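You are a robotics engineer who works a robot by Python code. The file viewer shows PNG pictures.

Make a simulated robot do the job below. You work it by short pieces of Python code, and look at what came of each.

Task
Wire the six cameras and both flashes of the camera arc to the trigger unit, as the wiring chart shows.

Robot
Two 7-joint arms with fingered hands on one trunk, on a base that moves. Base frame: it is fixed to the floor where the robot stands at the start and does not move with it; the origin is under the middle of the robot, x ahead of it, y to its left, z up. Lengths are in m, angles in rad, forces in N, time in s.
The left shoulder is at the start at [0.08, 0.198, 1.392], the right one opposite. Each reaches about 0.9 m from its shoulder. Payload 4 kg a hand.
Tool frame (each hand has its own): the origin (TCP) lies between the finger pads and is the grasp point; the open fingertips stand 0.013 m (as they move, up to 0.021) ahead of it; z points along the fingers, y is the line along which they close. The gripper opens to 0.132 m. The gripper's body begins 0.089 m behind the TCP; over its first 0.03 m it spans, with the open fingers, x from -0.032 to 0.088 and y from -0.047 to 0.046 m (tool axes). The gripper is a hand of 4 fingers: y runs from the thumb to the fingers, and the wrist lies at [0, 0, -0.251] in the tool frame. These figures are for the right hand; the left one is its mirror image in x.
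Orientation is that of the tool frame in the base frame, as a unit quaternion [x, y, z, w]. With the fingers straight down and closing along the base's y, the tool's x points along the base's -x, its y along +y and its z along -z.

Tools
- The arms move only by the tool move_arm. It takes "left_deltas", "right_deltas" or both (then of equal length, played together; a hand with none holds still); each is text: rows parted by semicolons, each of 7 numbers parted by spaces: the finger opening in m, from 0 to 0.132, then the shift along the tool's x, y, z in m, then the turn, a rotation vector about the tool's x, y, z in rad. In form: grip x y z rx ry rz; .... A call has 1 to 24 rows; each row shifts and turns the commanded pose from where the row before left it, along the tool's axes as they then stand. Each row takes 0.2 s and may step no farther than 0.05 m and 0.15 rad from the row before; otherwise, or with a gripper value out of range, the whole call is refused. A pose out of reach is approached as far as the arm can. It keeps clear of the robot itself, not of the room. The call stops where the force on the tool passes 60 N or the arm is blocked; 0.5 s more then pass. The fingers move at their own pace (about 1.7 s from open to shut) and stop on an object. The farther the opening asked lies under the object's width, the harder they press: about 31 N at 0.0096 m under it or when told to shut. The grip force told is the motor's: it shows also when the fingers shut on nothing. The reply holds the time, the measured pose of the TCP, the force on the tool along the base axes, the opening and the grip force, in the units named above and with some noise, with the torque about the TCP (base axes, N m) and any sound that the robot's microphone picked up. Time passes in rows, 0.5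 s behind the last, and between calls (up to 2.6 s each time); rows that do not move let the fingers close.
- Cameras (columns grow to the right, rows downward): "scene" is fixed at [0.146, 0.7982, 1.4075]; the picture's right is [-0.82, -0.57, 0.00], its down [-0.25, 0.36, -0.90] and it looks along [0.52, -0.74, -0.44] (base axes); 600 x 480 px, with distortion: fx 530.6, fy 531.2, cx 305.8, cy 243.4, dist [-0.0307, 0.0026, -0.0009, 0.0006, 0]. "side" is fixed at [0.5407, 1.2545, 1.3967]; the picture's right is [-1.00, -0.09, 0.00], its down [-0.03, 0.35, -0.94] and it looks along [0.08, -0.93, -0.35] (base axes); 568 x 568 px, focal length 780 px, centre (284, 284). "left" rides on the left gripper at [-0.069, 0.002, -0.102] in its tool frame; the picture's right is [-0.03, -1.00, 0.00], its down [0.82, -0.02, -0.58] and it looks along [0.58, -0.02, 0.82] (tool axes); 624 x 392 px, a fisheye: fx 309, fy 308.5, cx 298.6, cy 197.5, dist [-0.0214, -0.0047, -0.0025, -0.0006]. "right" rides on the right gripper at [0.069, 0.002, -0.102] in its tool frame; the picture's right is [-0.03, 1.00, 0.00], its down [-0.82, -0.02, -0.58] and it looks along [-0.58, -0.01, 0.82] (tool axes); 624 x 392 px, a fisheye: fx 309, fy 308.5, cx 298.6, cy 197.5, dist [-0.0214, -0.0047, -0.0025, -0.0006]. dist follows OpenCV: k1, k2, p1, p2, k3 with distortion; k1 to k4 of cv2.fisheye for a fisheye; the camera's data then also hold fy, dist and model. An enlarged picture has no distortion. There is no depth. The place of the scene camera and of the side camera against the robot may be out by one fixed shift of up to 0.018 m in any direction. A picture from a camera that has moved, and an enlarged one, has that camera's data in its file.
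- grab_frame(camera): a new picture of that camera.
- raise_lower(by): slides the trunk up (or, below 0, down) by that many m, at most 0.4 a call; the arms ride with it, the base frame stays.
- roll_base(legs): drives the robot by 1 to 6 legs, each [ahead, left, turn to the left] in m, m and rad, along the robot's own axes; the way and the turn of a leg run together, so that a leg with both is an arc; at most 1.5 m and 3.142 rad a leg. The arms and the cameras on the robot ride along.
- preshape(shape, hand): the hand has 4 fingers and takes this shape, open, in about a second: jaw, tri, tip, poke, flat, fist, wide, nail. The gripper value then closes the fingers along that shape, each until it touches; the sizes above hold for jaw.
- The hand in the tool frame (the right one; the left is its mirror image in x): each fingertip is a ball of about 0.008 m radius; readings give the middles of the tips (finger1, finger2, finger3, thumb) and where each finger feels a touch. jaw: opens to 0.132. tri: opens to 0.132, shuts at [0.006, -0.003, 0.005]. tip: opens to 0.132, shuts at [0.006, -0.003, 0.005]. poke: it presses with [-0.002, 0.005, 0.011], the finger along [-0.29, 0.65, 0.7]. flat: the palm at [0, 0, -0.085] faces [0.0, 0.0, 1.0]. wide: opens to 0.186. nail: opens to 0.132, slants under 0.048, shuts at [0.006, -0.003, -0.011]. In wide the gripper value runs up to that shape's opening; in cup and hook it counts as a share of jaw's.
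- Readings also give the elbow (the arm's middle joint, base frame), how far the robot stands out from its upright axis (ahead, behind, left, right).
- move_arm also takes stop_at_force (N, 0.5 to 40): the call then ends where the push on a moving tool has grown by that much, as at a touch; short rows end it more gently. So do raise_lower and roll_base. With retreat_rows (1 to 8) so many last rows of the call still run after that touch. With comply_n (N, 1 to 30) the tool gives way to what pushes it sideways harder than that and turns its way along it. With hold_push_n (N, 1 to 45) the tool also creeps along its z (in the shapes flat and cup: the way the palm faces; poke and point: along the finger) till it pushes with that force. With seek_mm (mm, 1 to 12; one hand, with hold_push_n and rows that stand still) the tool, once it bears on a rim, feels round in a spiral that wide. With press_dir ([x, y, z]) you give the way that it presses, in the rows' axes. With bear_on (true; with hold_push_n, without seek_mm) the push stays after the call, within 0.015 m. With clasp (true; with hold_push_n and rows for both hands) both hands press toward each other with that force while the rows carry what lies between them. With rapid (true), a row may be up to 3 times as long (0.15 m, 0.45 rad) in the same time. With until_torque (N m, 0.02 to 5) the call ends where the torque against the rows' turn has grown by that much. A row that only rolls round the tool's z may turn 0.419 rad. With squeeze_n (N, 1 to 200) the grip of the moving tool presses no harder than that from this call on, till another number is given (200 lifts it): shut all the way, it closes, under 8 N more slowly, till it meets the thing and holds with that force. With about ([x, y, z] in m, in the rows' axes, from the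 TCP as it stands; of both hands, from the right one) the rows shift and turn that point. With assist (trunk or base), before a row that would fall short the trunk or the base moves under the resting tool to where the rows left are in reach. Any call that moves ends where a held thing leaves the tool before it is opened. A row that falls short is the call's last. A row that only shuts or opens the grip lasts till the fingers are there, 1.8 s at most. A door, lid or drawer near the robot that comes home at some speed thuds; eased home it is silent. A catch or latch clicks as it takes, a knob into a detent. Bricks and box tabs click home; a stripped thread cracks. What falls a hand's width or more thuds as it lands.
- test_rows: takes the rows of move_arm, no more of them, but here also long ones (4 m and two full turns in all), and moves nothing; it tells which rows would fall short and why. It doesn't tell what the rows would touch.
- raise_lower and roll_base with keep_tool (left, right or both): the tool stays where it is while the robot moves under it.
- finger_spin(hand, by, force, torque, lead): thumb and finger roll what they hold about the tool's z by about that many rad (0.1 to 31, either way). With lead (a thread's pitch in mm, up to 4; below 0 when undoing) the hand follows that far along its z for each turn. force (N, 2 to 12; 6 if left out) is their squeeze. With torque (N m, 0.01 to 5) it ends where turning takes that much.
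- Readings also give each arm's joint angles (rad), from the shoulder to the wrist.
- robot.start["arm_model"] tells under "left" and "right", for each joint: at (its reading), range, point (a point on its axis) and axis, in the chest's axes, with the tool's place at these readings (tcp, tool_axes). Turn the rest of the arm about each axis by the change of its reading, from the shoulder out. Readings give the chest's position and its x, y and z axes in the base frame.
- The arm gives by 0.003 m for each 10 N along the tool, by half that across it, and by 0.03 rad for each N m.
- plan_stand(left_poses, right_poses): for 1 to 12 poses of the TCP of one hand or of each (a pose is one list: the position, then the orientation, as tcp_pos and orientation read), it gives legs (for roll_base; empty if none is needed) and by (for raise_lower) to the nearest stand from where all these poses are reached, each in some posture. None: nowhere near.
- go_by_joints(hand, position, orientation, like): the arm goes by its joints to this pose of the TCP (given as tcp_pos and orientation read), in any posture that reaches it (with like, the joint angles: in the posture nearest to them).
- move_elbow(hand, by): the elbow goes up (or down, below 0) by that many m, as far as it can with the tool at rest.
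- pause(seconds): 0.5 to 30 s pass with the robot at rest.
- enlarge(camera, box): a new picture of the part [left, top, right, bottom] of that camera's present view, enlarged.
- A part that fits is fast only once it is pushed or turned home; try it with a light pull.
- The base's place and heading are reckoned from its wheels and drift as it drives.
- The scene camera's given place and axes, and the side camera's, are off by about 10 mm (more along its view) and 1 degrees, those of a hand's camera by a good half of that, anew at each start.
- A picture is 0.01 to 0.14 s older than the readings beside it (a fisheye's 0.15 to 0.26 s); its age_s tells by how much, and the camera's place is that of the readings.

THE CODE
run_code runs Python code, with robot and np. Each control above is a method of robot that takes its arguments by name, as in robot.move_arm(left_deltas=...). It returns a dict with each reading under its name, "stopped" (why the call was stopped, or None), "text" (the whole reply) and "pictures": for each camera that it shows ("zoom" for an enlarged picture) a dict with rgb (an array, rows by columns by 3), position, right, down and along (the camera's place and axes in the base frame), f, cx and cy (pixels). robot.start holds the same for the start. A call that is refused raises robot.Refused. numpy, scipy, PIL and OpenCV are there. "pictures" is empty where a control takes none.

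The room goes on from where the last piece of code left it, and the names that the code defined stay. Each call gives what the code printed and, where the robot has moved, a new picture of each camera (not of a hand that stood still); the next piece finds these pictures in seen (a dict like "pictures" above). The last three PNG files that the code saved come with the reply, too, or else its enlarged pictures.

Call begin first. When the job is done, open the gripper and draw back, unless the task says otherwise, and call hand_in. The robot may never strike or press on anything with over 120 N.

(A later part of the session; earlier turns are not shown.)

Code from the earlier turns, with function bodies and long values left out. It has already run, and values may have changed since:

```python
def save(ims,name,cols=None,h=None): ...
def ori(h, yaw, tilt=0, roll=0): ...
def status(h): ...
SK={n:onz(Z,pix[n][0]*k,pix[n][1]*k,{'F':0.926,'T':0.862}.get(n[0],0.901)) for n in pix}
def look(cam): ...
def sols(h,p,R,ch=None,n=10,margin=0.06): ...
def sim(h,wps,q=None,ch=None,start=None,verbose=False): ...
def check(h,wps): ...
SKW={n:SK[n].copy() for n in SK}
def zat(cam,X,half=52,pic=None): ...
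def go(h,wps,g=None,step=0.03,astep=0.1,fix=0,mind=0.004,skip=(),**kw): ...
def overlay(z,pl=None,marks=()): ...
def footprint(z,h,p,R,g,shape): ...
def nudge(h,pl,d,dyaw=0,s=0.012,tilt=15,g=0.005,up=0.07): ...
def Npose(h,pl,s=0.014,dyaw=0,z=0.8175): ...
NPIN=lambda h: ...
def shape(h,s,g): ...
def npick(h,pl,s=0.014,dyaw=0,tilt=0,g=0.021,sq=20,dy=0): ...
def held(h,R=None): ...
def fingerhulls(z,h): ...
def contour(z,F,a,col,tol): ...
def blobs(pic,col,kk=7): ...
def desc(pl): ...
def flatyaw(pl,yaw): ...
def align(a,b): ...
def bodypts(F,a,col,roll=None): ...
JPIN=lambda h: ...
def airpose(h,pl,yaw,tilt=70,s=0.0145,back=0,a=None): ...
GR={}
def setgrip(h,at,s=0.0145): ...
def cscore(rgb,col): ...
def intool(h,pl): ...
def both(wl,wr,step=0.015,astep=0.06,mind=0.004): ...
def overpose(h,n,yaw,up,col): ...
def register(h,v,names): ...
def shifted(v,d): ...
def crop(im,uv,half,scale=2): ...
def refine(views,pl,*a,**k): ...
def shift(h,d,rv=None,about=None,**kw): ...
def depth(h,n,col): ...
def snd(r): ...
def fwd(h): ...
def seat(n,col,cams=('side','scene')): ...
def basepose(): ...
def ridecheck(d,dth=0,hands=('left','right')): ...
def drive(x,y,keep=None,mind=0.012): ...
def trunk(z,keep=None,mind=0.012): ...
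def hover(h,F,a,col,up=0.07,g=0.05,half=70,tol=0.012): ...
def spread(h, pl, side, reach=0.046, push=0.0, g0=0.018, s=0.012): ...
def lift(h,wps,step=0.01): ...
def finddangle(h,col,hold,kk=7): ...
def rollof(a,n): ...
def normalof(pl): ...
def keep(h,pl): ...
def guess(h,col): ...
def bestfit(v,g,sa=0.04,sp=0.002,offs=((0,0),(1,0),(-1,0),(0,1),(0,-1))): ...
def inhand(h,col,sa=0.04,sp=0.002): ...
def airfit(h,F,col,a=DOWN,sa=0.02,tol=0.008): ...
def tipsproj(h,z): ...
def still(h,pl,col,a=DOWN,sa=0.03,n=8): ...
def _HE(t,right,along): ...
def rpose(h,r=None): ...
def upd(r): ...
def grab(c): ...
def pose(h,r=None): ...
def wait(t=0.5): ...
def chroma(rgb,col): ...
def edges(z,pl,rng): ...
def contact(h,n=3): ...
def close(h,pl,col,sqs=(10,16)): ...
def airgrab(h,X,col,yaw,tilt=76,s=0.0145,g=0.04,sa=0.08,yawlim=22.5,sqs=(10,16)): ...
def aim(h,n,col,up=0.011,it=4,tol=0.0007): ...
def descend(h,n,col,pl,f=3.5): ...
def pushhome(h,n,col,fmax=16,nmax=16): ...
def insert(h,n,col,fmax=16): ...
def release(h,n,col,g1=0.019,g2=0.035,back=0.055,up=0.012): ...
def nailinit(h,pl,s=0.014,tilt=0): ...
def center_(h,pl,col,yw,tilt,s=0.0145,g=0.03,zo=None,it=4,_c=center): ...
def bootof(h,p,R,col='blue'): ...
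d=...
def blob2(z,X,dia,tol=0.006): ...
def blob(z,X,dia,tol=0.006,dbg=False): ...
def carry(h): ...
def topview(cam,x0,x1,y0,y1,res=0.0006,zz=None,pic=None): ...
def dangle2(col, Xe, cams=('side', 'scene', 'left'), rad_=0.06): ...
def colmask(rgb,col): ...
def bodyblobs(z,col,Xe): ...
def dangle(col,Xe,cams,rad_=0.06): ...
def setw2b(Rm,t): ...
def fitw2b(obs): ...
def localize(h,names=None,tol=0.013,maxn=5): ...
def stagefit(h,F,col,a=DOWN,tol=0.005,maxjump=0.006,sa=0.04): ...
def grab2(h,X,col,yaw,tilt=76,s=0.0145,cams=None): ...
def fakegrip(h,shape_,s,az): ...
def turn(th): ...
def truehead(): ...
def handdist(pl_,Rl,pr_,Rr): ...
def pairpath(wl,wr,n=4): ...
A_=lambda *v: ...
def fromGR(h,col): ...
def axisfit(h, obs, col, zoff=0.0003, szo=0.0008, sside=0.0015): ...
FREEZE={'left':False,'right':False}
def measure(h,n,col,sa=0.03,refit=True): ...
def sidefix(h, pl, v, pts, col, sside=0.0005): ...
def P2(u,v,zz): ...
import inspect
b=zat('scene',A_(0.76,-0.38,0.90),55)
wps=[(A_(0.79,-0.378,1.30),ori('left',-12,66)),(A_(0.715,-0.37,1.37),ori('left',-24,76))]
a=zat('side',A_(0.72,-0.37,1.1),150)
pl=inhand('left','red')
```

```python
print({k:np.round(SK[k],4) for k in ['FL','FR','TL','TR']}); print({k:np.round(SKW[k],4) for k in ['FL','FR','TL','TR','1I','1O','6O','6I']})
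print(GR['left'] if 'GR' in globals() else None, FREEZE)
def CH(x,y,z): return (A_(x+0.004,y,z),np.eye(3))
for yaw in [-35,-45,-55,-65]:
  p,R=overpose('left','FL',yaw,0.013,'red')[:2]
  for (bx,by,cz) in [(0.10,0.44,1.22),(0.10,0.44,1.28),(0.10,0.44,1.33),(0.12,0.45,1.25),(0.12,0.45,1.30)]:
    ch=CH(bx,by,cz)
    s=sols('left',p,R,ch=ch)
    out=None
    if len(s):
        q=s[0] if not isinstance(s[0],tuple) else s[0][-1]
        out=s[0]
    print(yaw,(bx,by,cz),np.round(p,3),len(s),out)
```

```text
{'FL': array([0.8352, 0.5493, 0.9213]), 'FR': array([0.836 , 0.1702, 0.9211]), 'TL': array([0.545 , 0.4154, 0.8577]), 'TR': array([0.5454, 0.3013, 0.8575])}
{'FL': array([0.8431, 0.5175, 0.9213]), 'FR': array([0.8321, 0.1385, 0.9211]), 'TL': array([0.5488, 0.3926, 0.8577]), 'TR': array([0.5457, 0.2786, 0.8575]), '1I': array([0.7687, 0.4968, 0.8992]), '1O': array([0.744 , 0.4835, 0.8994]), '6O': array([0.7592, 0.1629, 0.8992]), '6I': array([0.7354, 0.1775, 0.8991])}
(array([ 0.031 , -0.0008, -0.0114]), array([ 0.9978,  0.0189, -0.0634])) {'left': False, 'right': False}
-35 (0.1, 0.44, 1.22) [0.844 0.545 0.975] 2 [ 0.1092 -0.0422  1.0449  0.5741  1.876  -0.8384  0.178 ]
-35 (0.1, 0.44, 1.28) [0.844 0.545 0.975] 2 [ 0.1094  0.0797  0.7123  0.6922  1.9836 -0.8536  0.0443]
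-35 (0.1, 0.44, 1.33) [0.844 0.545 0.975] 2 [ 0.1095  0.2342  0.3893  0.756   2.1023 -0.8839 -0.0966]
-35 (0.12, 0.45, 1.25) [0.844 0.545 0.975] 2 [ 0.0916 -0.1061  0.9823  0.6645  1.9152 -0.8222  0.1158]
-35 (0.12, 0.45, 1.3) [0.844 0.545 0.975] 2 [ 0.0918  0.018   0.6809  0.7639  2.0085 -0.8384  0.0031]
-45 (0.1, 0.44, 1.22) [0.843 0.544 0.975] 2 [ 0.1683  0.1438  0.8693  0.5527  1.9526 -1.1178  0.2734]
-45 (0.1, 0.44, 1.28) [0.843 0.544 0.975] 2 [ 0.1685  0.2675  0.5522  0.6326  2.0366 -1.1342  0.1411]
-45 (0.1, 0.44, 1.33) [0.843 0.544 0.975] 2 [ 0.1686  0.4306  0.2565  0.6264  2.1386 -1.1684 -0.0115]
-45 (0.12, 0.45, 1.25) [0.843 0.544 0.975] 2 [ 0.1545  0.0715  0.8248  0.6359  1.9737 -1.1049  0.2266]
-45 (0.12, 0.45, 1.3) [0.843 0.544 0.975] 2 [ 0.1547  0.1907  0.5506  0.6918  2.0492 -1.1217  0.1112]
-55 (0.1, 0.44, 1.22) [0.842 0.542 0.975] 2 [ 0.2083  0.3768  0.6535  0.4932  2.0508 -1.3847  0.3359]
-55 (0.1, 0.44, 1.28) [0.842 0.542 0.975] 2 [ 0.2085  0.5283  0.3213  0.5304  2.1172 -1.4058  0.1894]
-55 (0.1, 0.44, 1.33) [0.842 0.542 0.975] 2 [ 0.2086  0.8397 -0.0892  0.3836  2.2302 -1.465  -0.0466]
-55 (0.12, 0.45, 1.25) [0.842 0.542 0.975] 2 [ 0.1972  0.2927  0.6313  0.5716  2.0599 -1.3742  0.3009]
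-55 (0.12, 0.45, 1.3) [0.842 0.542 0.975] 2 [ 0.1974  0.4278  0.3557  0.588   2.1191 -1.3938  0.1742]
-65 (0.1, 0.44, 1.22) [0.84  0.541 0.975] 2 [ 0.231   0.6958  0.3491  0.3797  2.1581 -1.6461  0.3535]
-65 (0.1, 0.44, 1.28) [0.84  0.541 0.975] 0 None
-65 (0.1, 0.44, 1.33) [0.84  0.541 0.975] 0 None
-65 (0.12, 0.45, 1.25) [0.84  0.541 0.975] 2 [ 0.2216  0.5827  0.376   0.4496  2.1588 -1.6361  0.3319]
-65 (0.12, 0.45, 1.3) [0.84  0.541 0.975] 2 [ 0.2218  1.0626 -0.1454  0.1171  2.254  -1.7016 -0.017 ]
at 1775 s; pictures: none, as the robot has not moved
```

```python
p,R=pose('right')[:2]
wps=[(A_(0.68,-0.70,1.21),ori('right',26,66))]
print(sim('right',wps)[:2])
go('right',wps)
drive(-0.10,-0.49)
print(basepose()); status('left')
a=look('side'); save([a],'b.png',1,600)
```

```text
(np.float64(0.0), np.float64(0.06))
base [-0.0934, -0.4912, 0.03] None
[-0.0934 -0.4912  0.03  ]
left p [0.5218, -0.3758, 1.3723] q [0.014, -0.131, 1.557, 1.248, 0.967, -1.665, 1.861] F [-0.4, -0.4, -0.4] w 0.0002 20.4 elbow [0.1313, -0.2844, 1.1747] chest [-0.0937, -0.4915, 1.3305]
at 1778 s; pictures: scene, right, left, side, b.png
```

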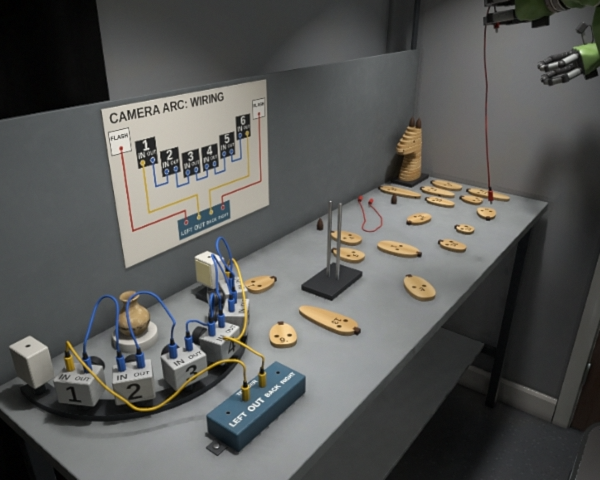

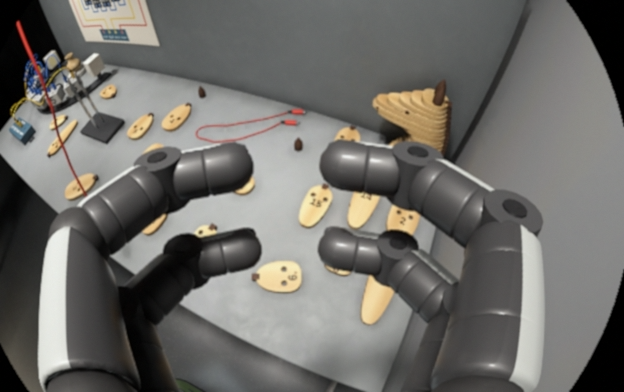

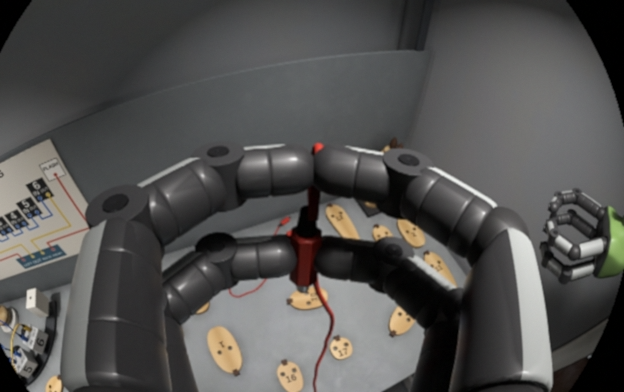

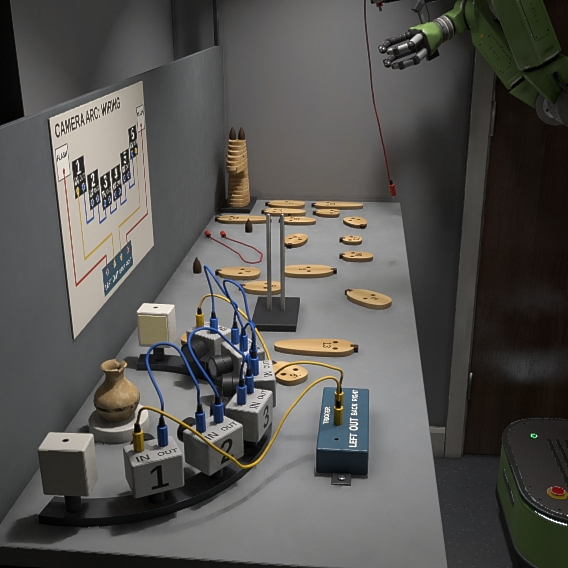

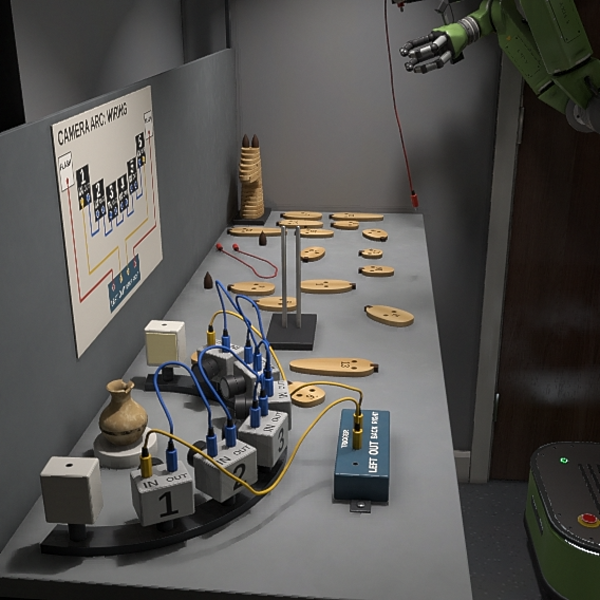

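```python
wait(4)
drive(-0.11,0.0); wait(2)
drive(-0.12,0.40); wait(3)
print(basepose(), truehead()); status('left')
a=look('side'); save([a],'b.png',1,300)
```

```text
base [-0.11, -0.0049, 0.04] None
base [-0.1136, 0.393, 0.034] None
[-0.1136  0.3931  0.034 ] 0.0029815907314211174
left p [0.5006, 0.5093, 1.3709] q [0.014, -0.129, 1.557, 1.246, 0.967, -1.665, 1.861] F [0.2, -0.7, 1.3] w 0.0002 20.2 elbow [0.1052, 0.6031, 1.1769] chest [-0.1145, 0.3932, 1.3307]
at 1797 s; pictures: scene, right, left, side, b.png
```

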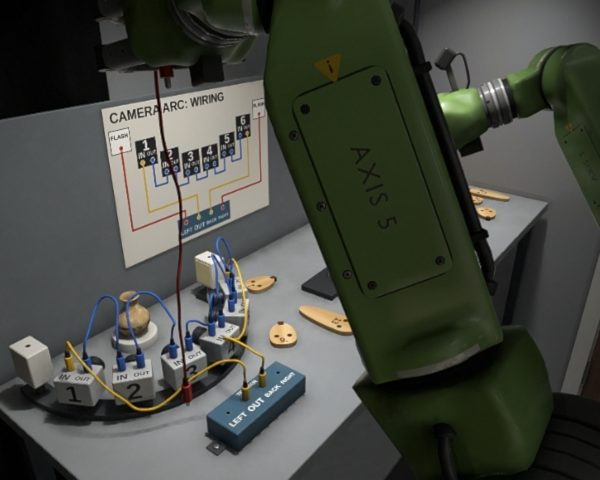

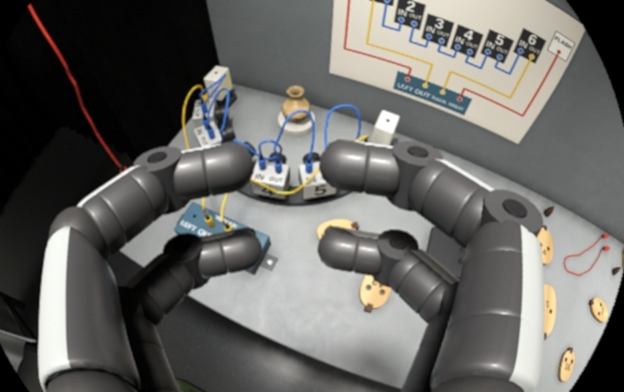

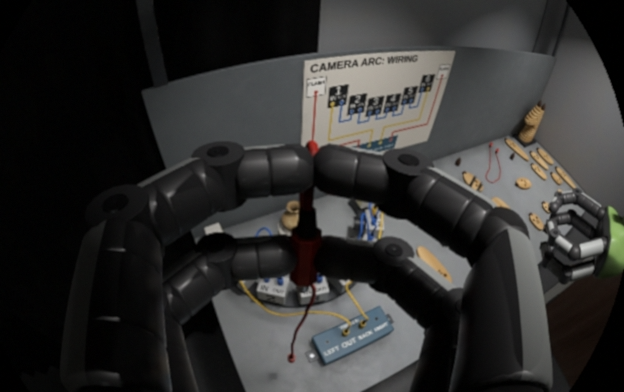

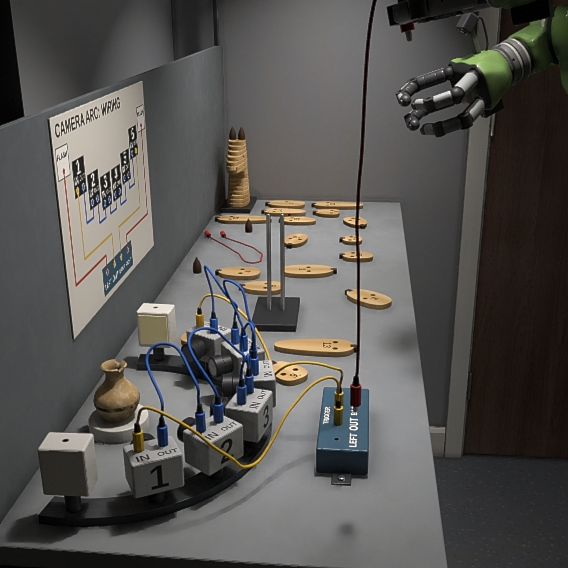

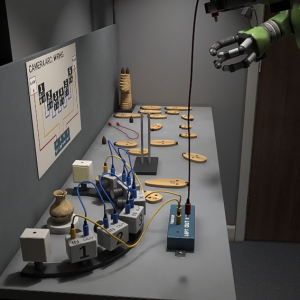

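```python
print(localize('left',['TL','TR','FR']))
print({k:np.round(SK[k],4) for k in ['FL','FR','TL','TR']})
zs=[overlay(zat('left',SK[n],30),None,[SK[n]]) for n in ['TL','TR']]+[overlay(zat('right',SK[n],30),None,[SK[n]]) for n in ['FL','FR']]
save(zs,'a.png',4,400)
t=topview('side',0.38,0.95,0.25,0.65,0.0007)
save([t],'b.png',1,800)
```

```text
localize ['TL', 'TR'] shift mm [0.6 7.5 0. ] rot 0.28 res 0.18 total rot 2.06
True
{'FL': array([0.8349, 0.5582, 0.9213]), 'FR': array([0.8375, 0.1791, 0.9211]), 'TL': array([0.5453, 0.4228, 0.8577]), 'TR': array([0.5463, 0.3088, 0.8575])}
at 1797 s; pictures: a.png, b.png
```

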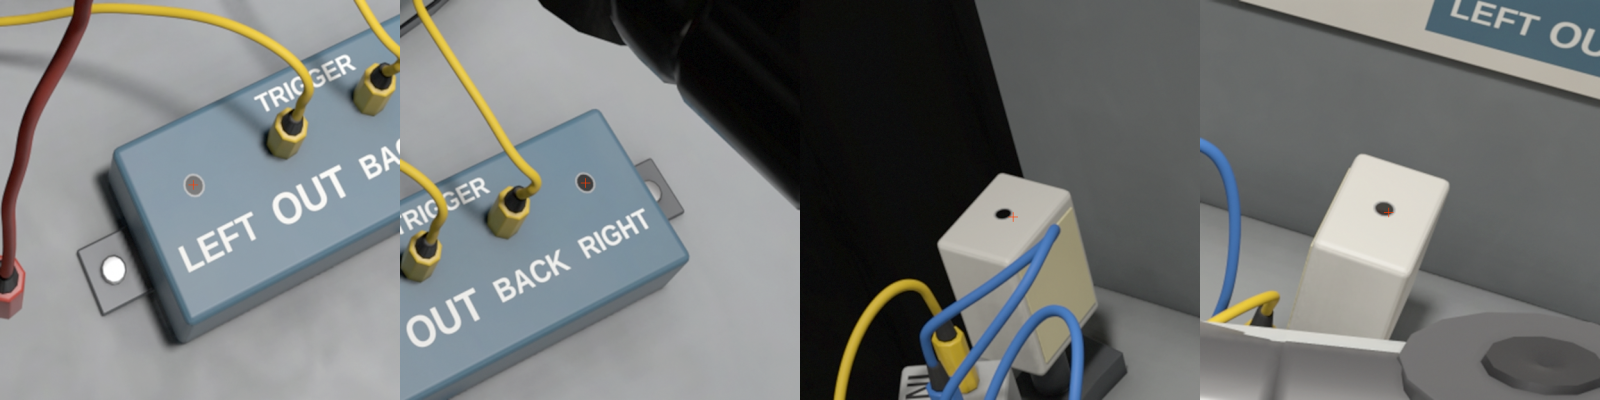

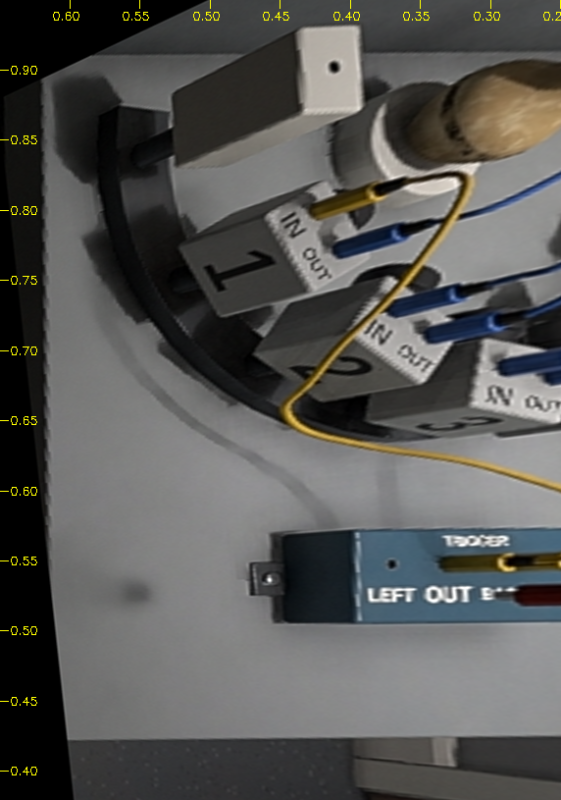

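```python
wps=[(A_(0.52,0.53,1.31),ori('left',-32,72)),(A_(0.53,0.545,1.262),ori('left',-38,70))]
print(sim('left',wps,verbose=True)[:2])
r=lift('left',wps,step=0.01); wait(3)
status('left')
d=dangle('red',A_(0.545,0.535,0.86),('side','left'))
print(type(d), d if not isinstance(d,(tuple,dict)) else (d[0] if isinstance(d,tuple) else d.keys()))
a=zat('side',A_(0.545,0.535,0.86),70); b=zat('left',A_(0.545,0.535,0.86),60)
save([a,b],'b.png',2,500)
```

```text
0.0 [ 0.13 -0.    1.3   1.27  1.22 -1.73  1.73]
   0.0 [ 0.2   0.03  1.18  1.22  1.38 -1.75  1.58]
(np.float64(0.0), np.float64(0.12))
left w 0.0002 f 20.0 tips [[0.0182, 0.0101, -0.0121], [0.0185, -0.0117, -0.012]] touch [None, [0.018, 0.0057, -0.0106], [0.0182, -0.0059, -0.0111], None] F [-1.0, 0.5, 0.7]
left p [0.5326, 0.5445, 1.2628] q [0.206, -0.079, 1.36, 1.082, 1.354, -1.681, 1.482] F [-0.7, 0.1, -0.1] w 0.0001 19.9 elbow [0.1095, 0.6312, 1.1569] chest [-0.115, 0.3933, 1.3372]
dangle None
Traceback (most recent call last):
  File "code205", line 5, in <module>
    d=dangle('red',A_(0.545,0.535,0.86),('side','left'))
  File "code129", line 20, in dangle
    print('dangle',best); return best[1]
                                 ~~~~^^^
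TypeError: 'NoneType' object is not subscriptable
at 1803 s; pictures: scene, left, side, 3132_zoom.png, 3135_zoom.png
```

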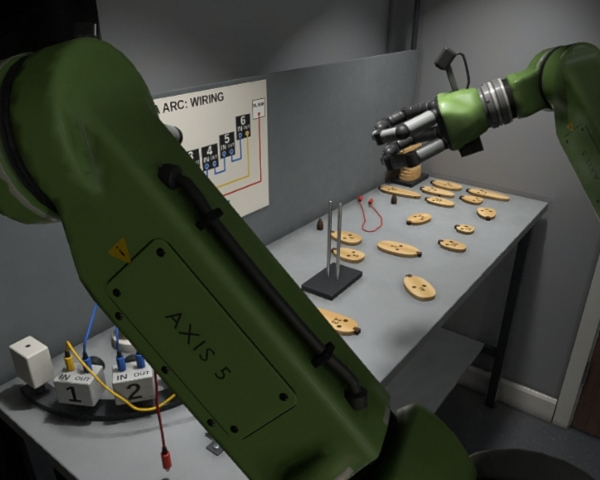

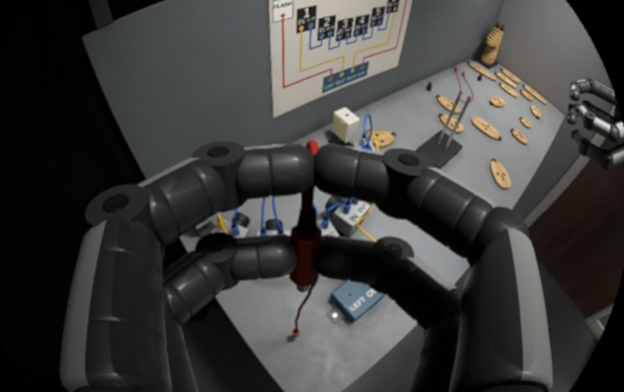

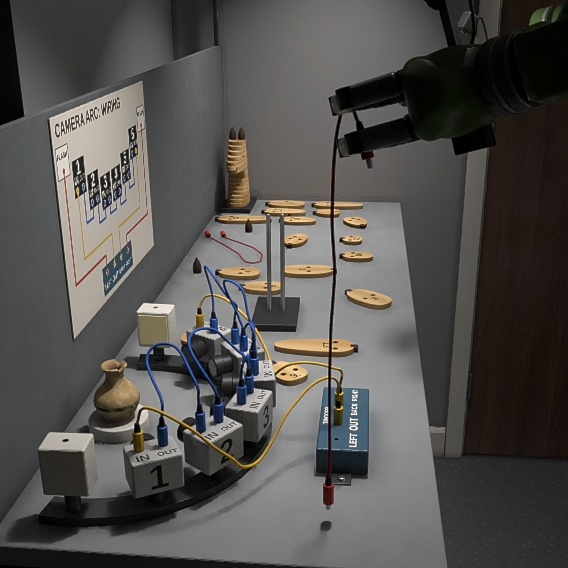

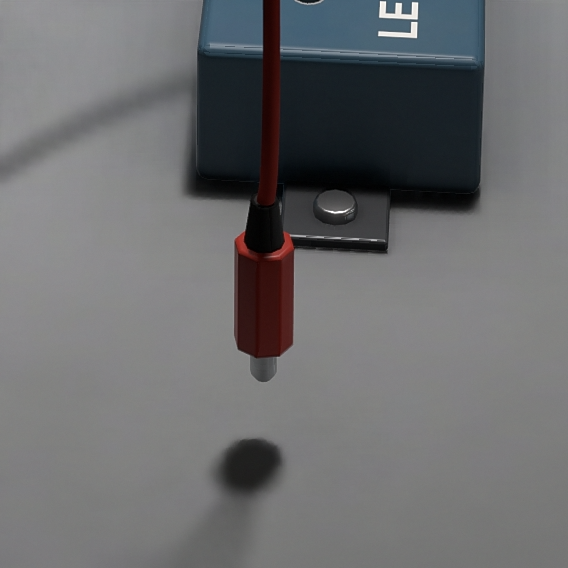

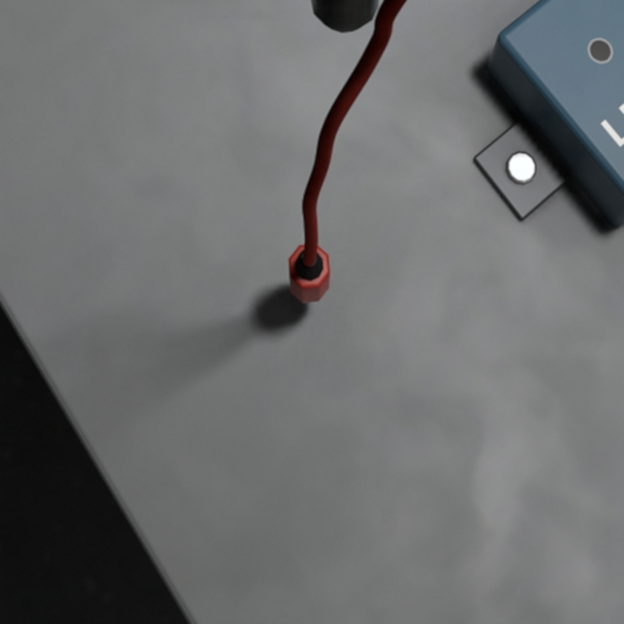

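```python
wps=[(A_(0.52,0.548,1.258),ori('left',-38,70))]
lift('left',wps,step=0.005); wait(2)
wps=[(A_(0.52,0.548,1.243),ori('left',-38,70)),(A_(0.55,0.55,1.228),ori('left',-38,70)),(A_(0.60,0.555,1.20),ori('left',-38,72))]
print(sim('left',wps,verbose=True)[:2])
lift('left',wps,step=0.006); wait(1)
a=zat('side',A_(0.565,0.54,0.86),80); b=zat('left',A_(0.565,0.54,0.83),60)
save([a,b],'b.png',2,500)
```

```text
left w 0.0001 f 19.5 tips [[0.0182, 0.0101, -0.0121], [0.0185, -0.0117, -0.012]] touch [None, [0.0182, 0.0054, -0.0108], [0.0182, -0.0056, -0.0109], None] F [-0.3, 0.0, -0.3]
   0.0 [ 0.22 -0.11  1.27  1.2   1.37 -1.7   1.48]
   0.0 [ 0.21  0.01  1.15  1.14  1.35 -1.64  1.42]
   0.0 [ 0.2   0.16  0.99  1.02  1.33 -1.48  1.25]
(np.float64(0.0), np.float64(0.09))
left w 0.0002 f 19.8 tips [[0.0182, 0.0101, -0.0121], [0.0185, -0.0117, -0.012]] touch [None, [0.0175, 0.0061, -0.01], [0.0185, -0.006, -0.0108], None] F [-0.5, 0.9, -0.3]
at 1812 s; pictures: scene, left, side, b.png
```

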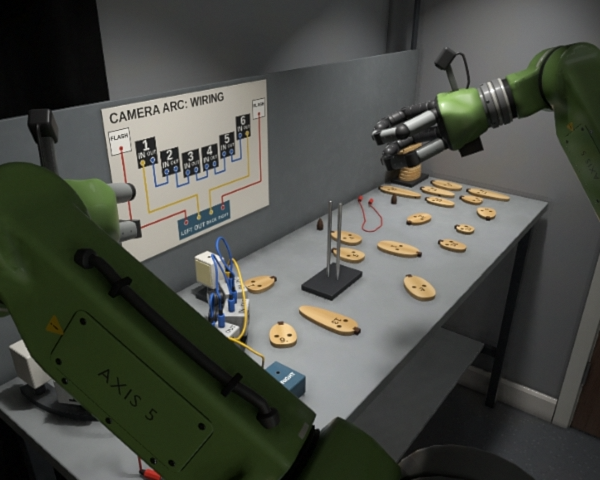

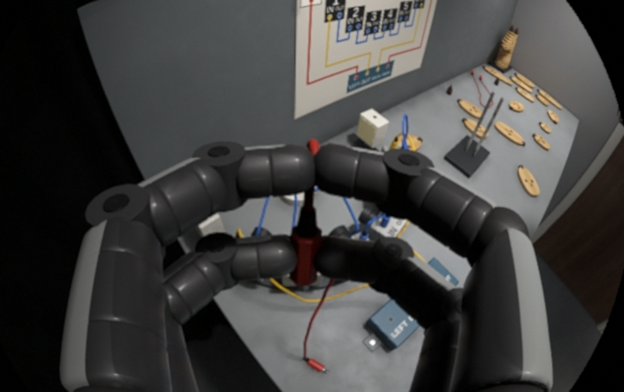

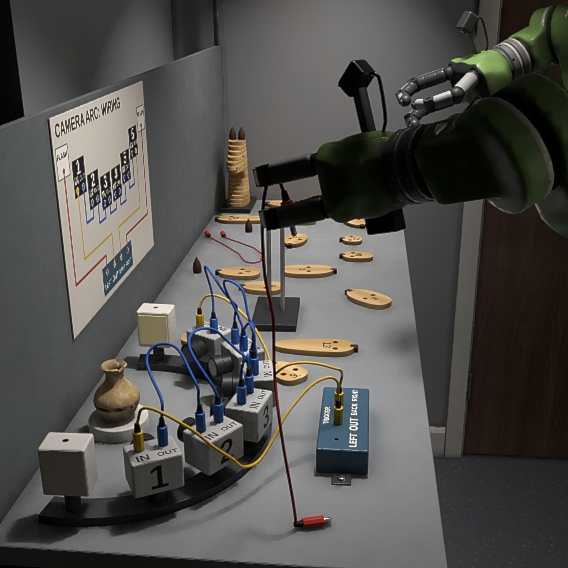

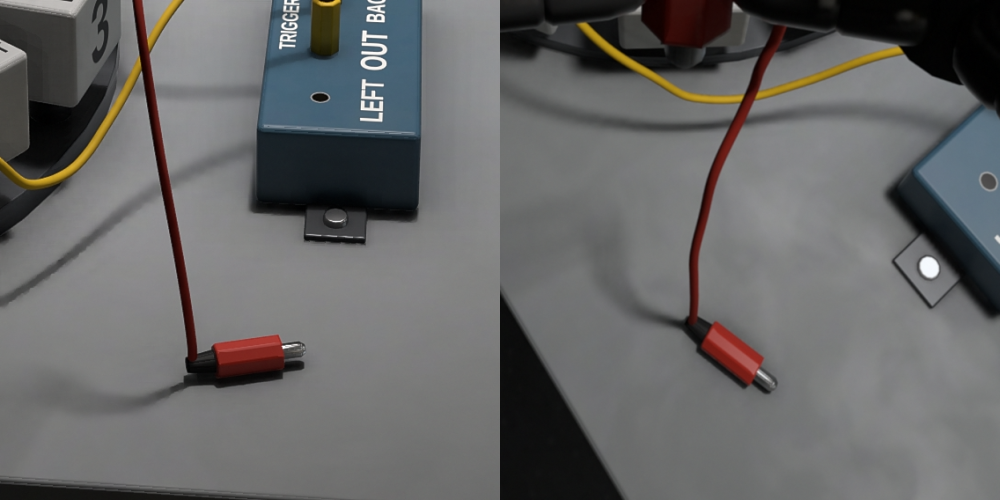

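```python
wps=[(A_(0.66,0.56,1.17),ori('left',-43,78))]
print(sim('left',wps,verbose=True)[:2])
lift('left',wps,step=0.01)
drive(0.02,0.45,keep='left'); status('left')
wps=[(A_(0.76,0.565,1.10),ori('left',-45,84))]
print(sim('left',wps,verbose=True)[:2])
lift('left',wps,step=0.01)
drive(0.12,0.455,keep='left'); status('left')
print(basepose(),truehead())
a=zat('side',A_(0.70,0.54,0.95),150)
save([a],'b.png',1,700)
```

```text
0.0 [ 0.21  0.44  0.75  0.72  1.52 -1.32  0.86]
(np.float64(0.0), np.float64(0.13))
left w 0.0002 f 20.3 tips [[0.0182, 0.0101, -0.0121], [0.0185, -0.0117, -0.012]] touch [None, [0.018, 0.0063, -0.0097], [0.0181, -0.0055, -0.0111], None] F [0.6, 0.1, -0.1]
base [0.0129, 0.4469, 0.036] None
left p [0.6519, 0.5612, 1.1744] q [0.157, -0.248, 1.162, 1.192, 1.424, -1.386, 1.11] F [0.4, 0.4, 0.7] w 0.0002 19.5 elbow [0.1949, 0.6728, 1.1014] chest [0.0111, 0.4496, 1.3385]
   0.0 [ 0.14  0.29  0.65  0.81  1.65 -1.17  0.61]
(np.float64(0.0), np.float64(0.12))
left w 0.0002 f 20.1 tips [[0.0182, 0.0101, -0.0121], [0.0185, -0.0117, -0.012]] touch [None, [0.0174, 0.005, -0.0095], [0.0174, -0.0066, -0.0104], None] F [0.1, 0.3, -0.8]
base [0.1165, 0.4598, 0.035] None
left p [0.7564, 0.563, 1.0995] q [0.166, -0.234, 0.946, 1.159, 1.609, -1.248, 0.754] F [0.4, -0.5, -0.6] w 0.0002 19.9 elbow [0.2852, 0.6791, 1.0735] chest [0.1167, 0.4571, 1.3371]
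[0.1165 0.4598 0.035 ] -0.0009708344921892931
at 1825 s; pictures: scene, right, left, side, b.png
```

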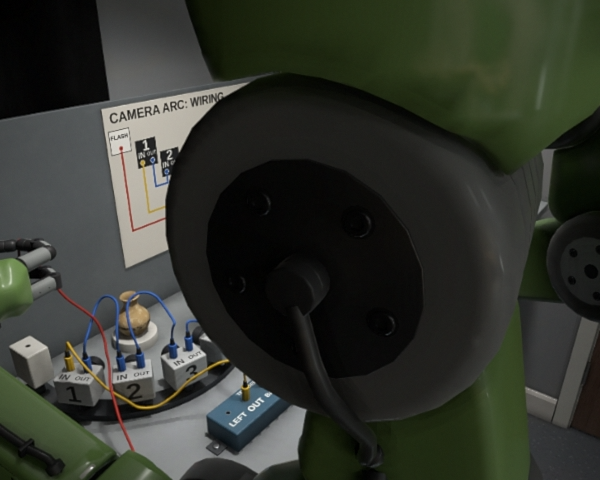

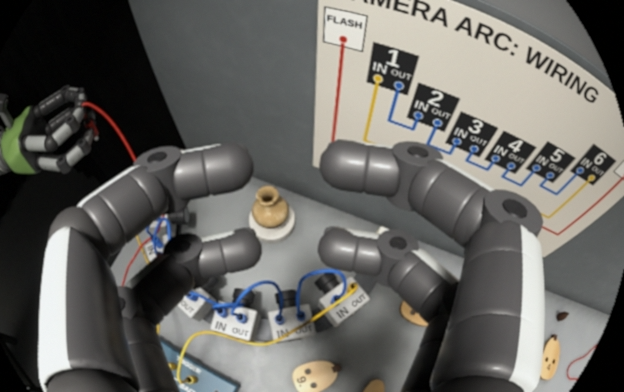

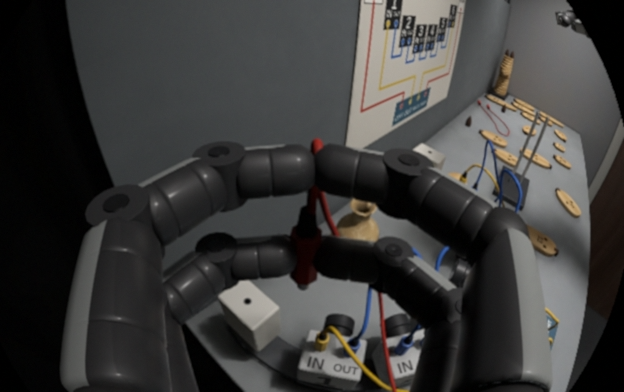

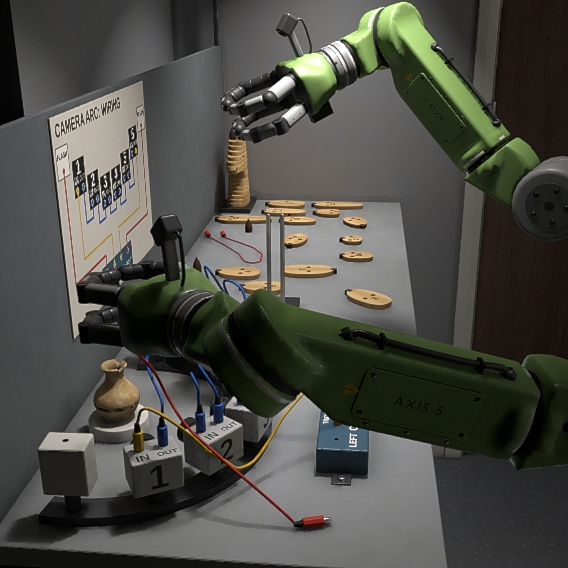

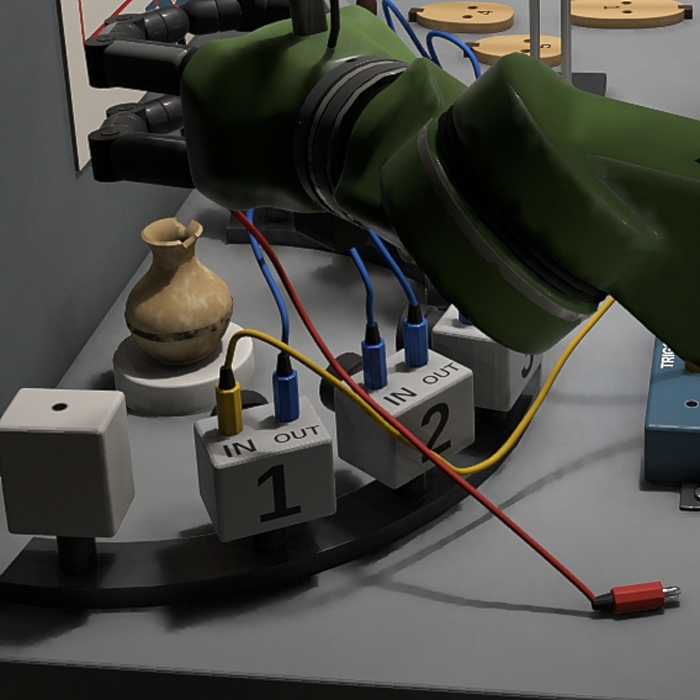

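```python
trunk(1.29,keep='left')
print(localize('left',['FL']))
print({k:np.round(SK[k],4) for k in ['FL','TL']})
p,R=overpose('left','FL',-45,0.045,'red')[:2]
wps=[(A_(0.81,0.56,1.05),R),(p,R)]
print(sim('left',wps,verbose=True)[:2], check('left',wps))
lift('left',wps,step=0.01); wait(0.5)
pl=inhand('left','red')
plg=fromGR('left','red')
zs=[overlay(pl['z'],pl,[SK['FL']]),overlay(zat('left',SK['FL'],40),plg,[SK['FL']]),overlay(zat('right',plg['F'],25),plg,[SK['FL']]),overlay(zat('side',plg['F'],40),plg,[SK['FL']]),overlay(zat('scene',plg['F'],40),plg,[SK['FL']])]
save(zs,'a.png',3,560)
```

```text
chest [0.1175, 0.4576, 1.2937] None
localize ['FL'] shift mm [-4.8  1.1  0. ] rot 0.0 res 0.0 total rot 2.06
True
{'FL': array([0.8301, 0.5593, 0.9213]), 'TL': array([0.5405, 0.4239, 0.8577])}
   0.0 [ 0.13  0.05  0.66  1.02  1.84 -1.12  0.47]
   0.0 [ 0.11  0.23  0.47  0.88  1.94 -1.1   0.28]
(np.float64(0.0), np.float64(0.15)) True
left w 0.0002 f 20.2 tips [[0.0182, 0.0101, -0.0121], [0.0185, -0.0117, -0.012]] touch [None, [0.0185, 0.0042, -0.0089], [0.018, -0.006, -0.0099], None] F [0.4, 0.5, 0.7]
Traceback (most recent call last):
  File "code208", line 8, in <module>
    pl=inhand('left','red')
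ValueError: max() iterable argument is empty
at 1830 s; pictures: scene, right, left, side, 3172_zoom.png, 3183_zoom.png
```

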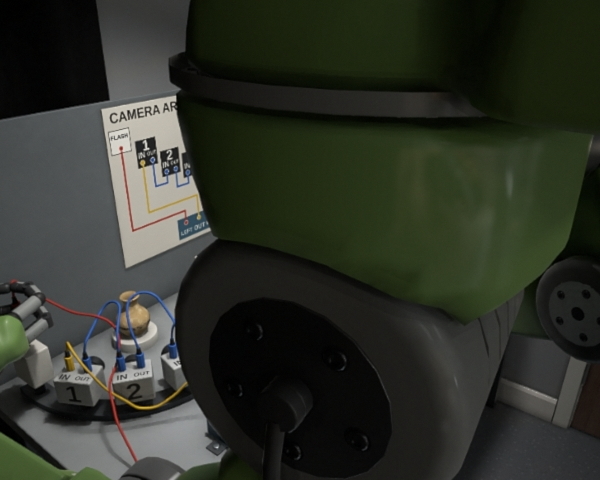

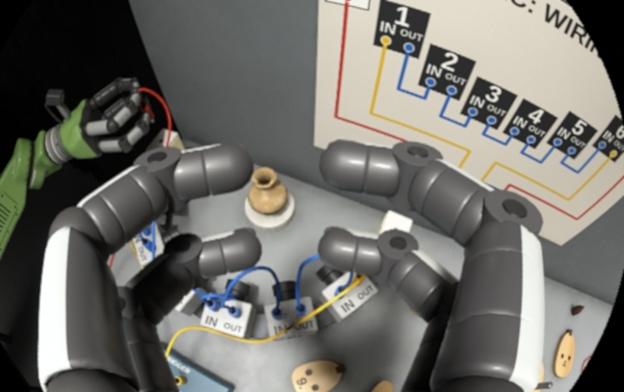

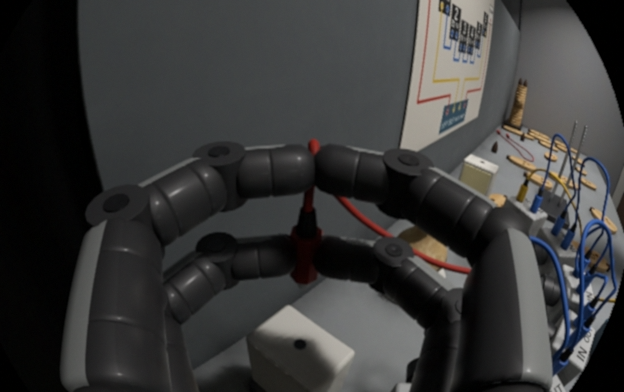

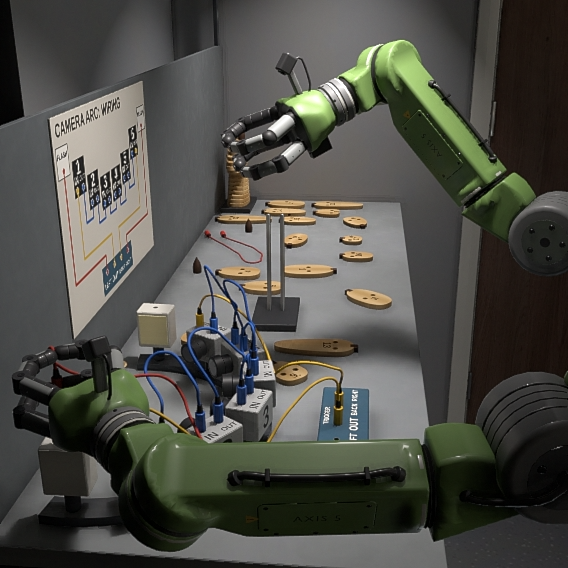

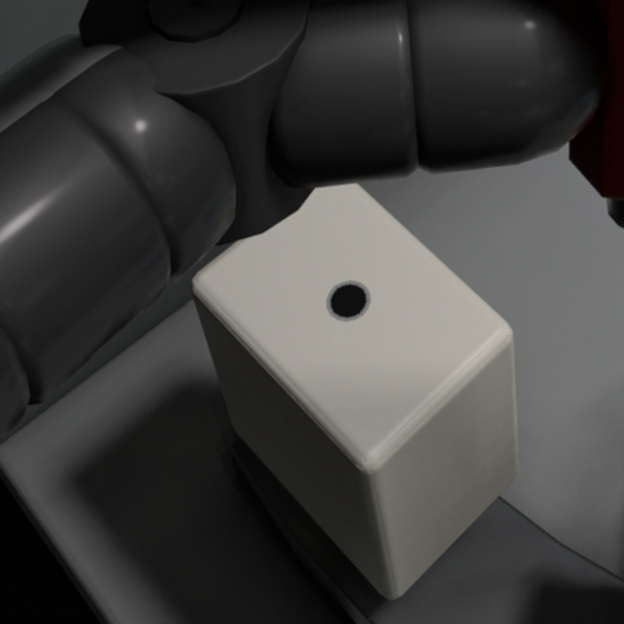

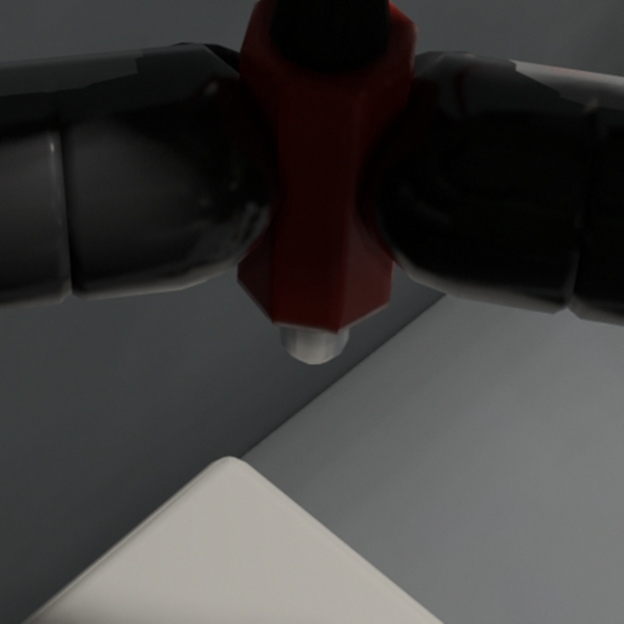

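```python
plg=fromGR('left','red')
def bright(z,g=0.55):
    z=dict(z); z['rgb']=(255*(z['rgb']/255.)**g).astype(np.uint8); return z
zl=bright(zat('left',plg['F'],52)); zr=bright(zat('right',plg['F'],25)); zc=bright(zat('scene',plg['F'],40))
zs=[overlay(zl,plg,[SK['FL']]),overlay(zr,plg,[SK['FL']]),overlay(zc,plg,[SK['FL']])]
save(zs,'a.png',3,620); print(GR['left'])
```

```text
Traceback (most recent call last):
  File "code209", line 5, in <module>
    zs=[overlay(zl,plg,[SK['FL']]),overlay(zr,plg,[SK['FL']]),overlay(zc,plg,[SK['FL']])]
        ~~~~~~~^^^^^^^^^^^^^^^^^^^
  File "code47", line 9, in bodypts
    return np.vstack([F+rr*ring,F-a*(L-CH[0])+rr*ring,F-a*L+(rr-CH[1])*ring])
                                       ~~^^^
TypeError: 'function' object is not subscriptable
at 1830 s; pictures: 3186_zoom.png, 3188_zoom.png, 3189_zoom.png
```

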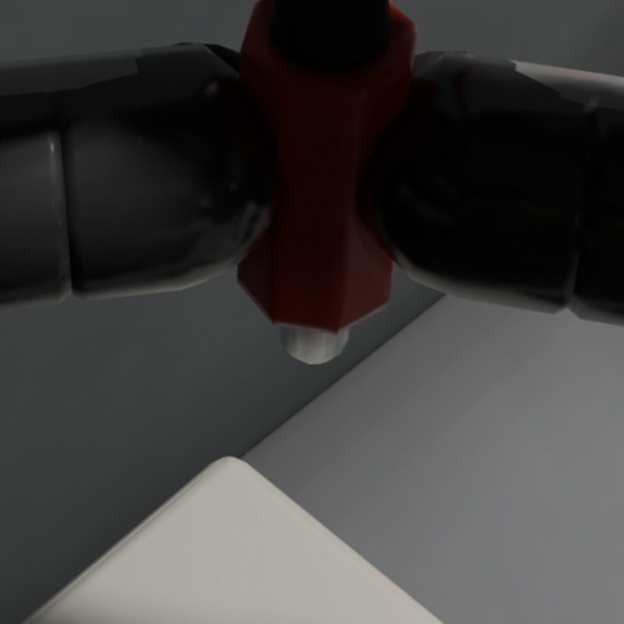

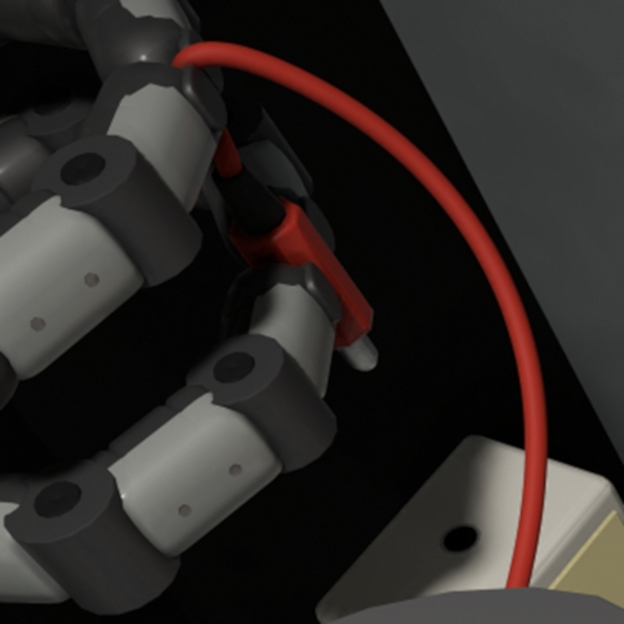

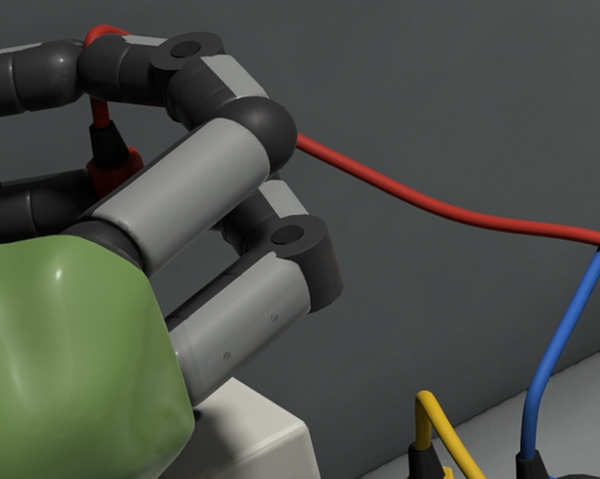

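```python
import linecache,re
mkch=CH; CH=[0.001,0.001]
import dis,types
def gl(code):
    o=set(i.argval for i in dis.get_instructions(code) if i.opname=='LOAD_GLOBAL')
    for c_ in code.co_consts:
        if isinstance(c_,types.CodeType): o|=gl(c_)
    return o
USED=set()
for k_,v_ in list(globals().items()):
    if isinstance(v_,types.FunctionType) and v_.__code__.co_filename.startswith('code'): USED|=gl(v_.__code__)
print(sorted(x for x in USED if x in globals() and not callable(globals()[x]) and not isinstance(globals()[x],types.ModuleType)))
print('bright' in USED, 'gl' in USED)
pl=inhand('left','red')
plg=fromGR('left','red')
zl=bright(zat('left',plg['F'],52)); zr=bright(zat('right',plg['F'],25))
zs=[overlay(bright(pl['z']),pl,[SK['FL']]),overlay(zl,plg,[SK['FL']]),overlay(zr,plg,[SK['FL']])]
save(zs,'a.png',3,620); print(GR['left'])
```

```text
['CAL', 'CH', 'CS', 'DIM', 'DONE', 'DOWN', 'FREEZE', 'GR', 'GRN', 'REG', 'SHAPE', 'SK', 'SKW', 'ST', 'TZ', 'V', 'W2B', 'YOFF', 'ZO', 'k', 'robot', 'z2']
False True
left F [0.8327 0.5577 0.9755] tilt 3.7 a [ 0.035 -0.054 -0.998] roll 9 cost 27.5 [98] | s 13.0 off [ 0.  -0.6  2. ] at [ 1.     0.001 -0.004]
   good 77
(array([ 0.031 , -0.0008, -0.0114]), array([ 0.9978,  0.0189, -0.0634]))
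at 1830 s; pictures: a.png
```

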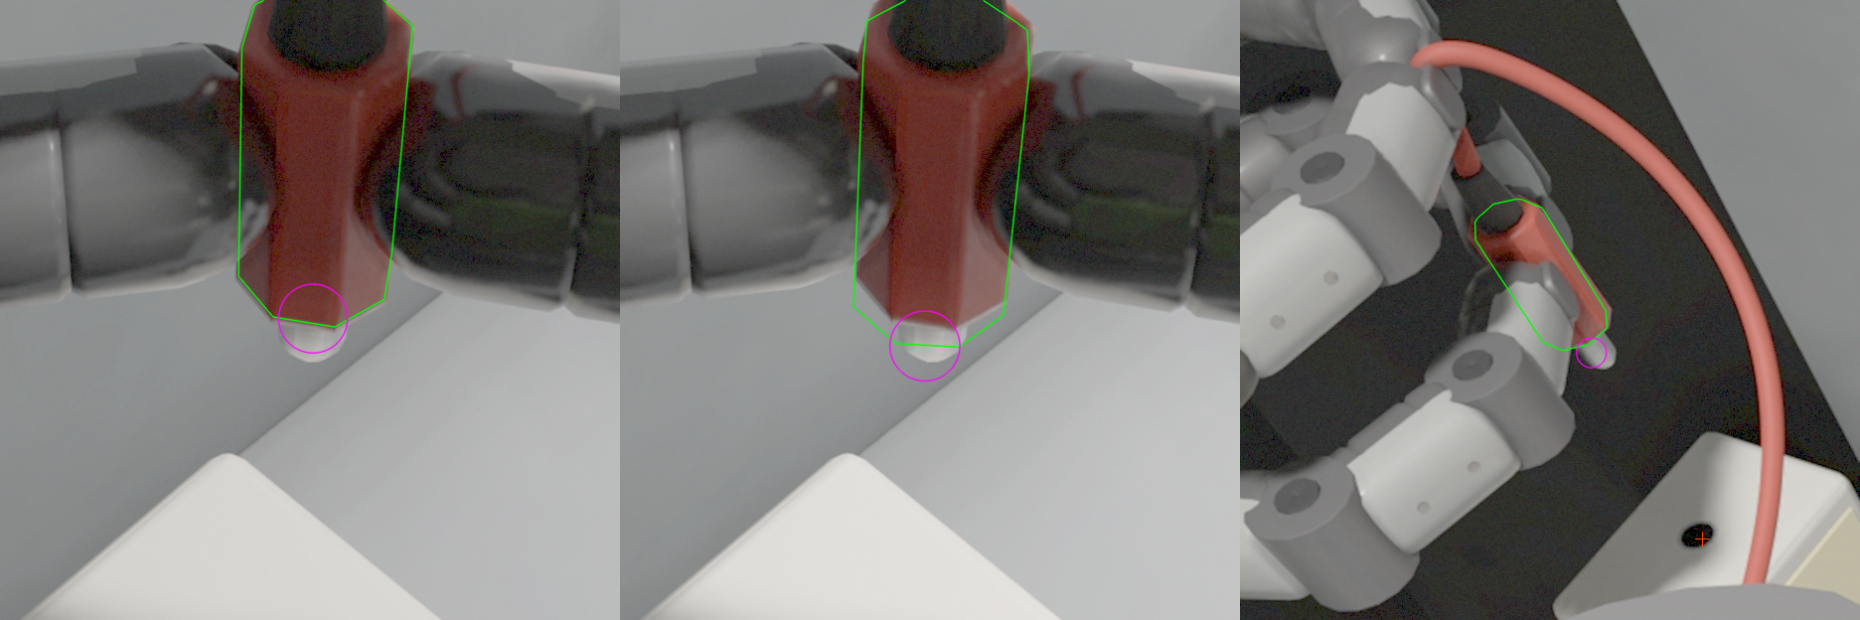

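```python
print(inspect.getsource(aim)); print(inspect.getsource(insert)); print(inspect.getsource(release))
keep('left',pl)
p,R=overpose('left','FL',-45,0.016,'red')[:2]
lift('left',[(p,R)],step=0.006); wait(0.5)
pl=inhand('left','red')
zr=bright(zat('right',pl['F'],18))
zs=[overlay(bright(pl['z']),pl,[SK['FL']]),overlay(zr,pl,[SK['FL']])]
save(zs,'a.png',2,700); print(GR['left'])
```

```text
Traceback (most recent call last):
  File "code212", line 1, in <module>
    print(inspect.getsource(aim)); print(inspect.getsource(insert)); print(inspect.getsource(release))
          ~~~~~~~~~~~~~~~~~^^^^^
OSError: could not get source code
at 1830 s; pictures: none, as the robot has not moved
```

```python
keep('left',pl)
p,R=overpose('left','FL',-45,0.016,'red')[:2]
lift('left',[(p,R)],step=0.006); wait(0.5)
pl=inhand('left','red')
zr=bright(zat('right',pl['F'],18))
zs=[overlay(bright(pl['z']),pl,[SK['FL']]),overlay(zr,pl,[SK['FL']])]
save(zs,'a.png',2,700); print(GR['left'])
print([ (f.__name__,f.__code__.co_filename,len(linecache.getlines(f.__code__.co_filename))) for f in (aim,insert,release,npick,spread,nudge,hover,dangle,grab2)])
```

```text
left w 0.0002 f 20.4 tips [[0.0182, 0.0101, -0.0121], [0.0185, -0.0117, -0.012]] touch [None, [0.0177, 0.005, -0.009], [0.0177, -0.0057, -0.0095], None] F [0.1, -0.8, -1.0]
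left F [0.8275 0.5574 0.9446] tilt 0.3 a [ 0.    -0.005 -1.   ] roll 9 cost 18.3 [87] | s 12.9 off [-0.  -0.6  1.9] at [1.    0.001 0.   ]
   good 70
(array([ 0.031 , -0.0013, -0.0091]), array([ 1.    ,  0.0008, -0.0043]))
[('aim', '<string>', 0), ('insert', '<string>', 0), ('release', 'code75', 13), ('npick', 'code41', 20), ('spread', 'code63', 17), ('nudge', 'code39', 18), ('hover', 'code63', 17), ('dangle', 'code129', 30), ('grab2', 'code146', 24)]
at 1832 s; pictures: scene, left, side, a.png
```

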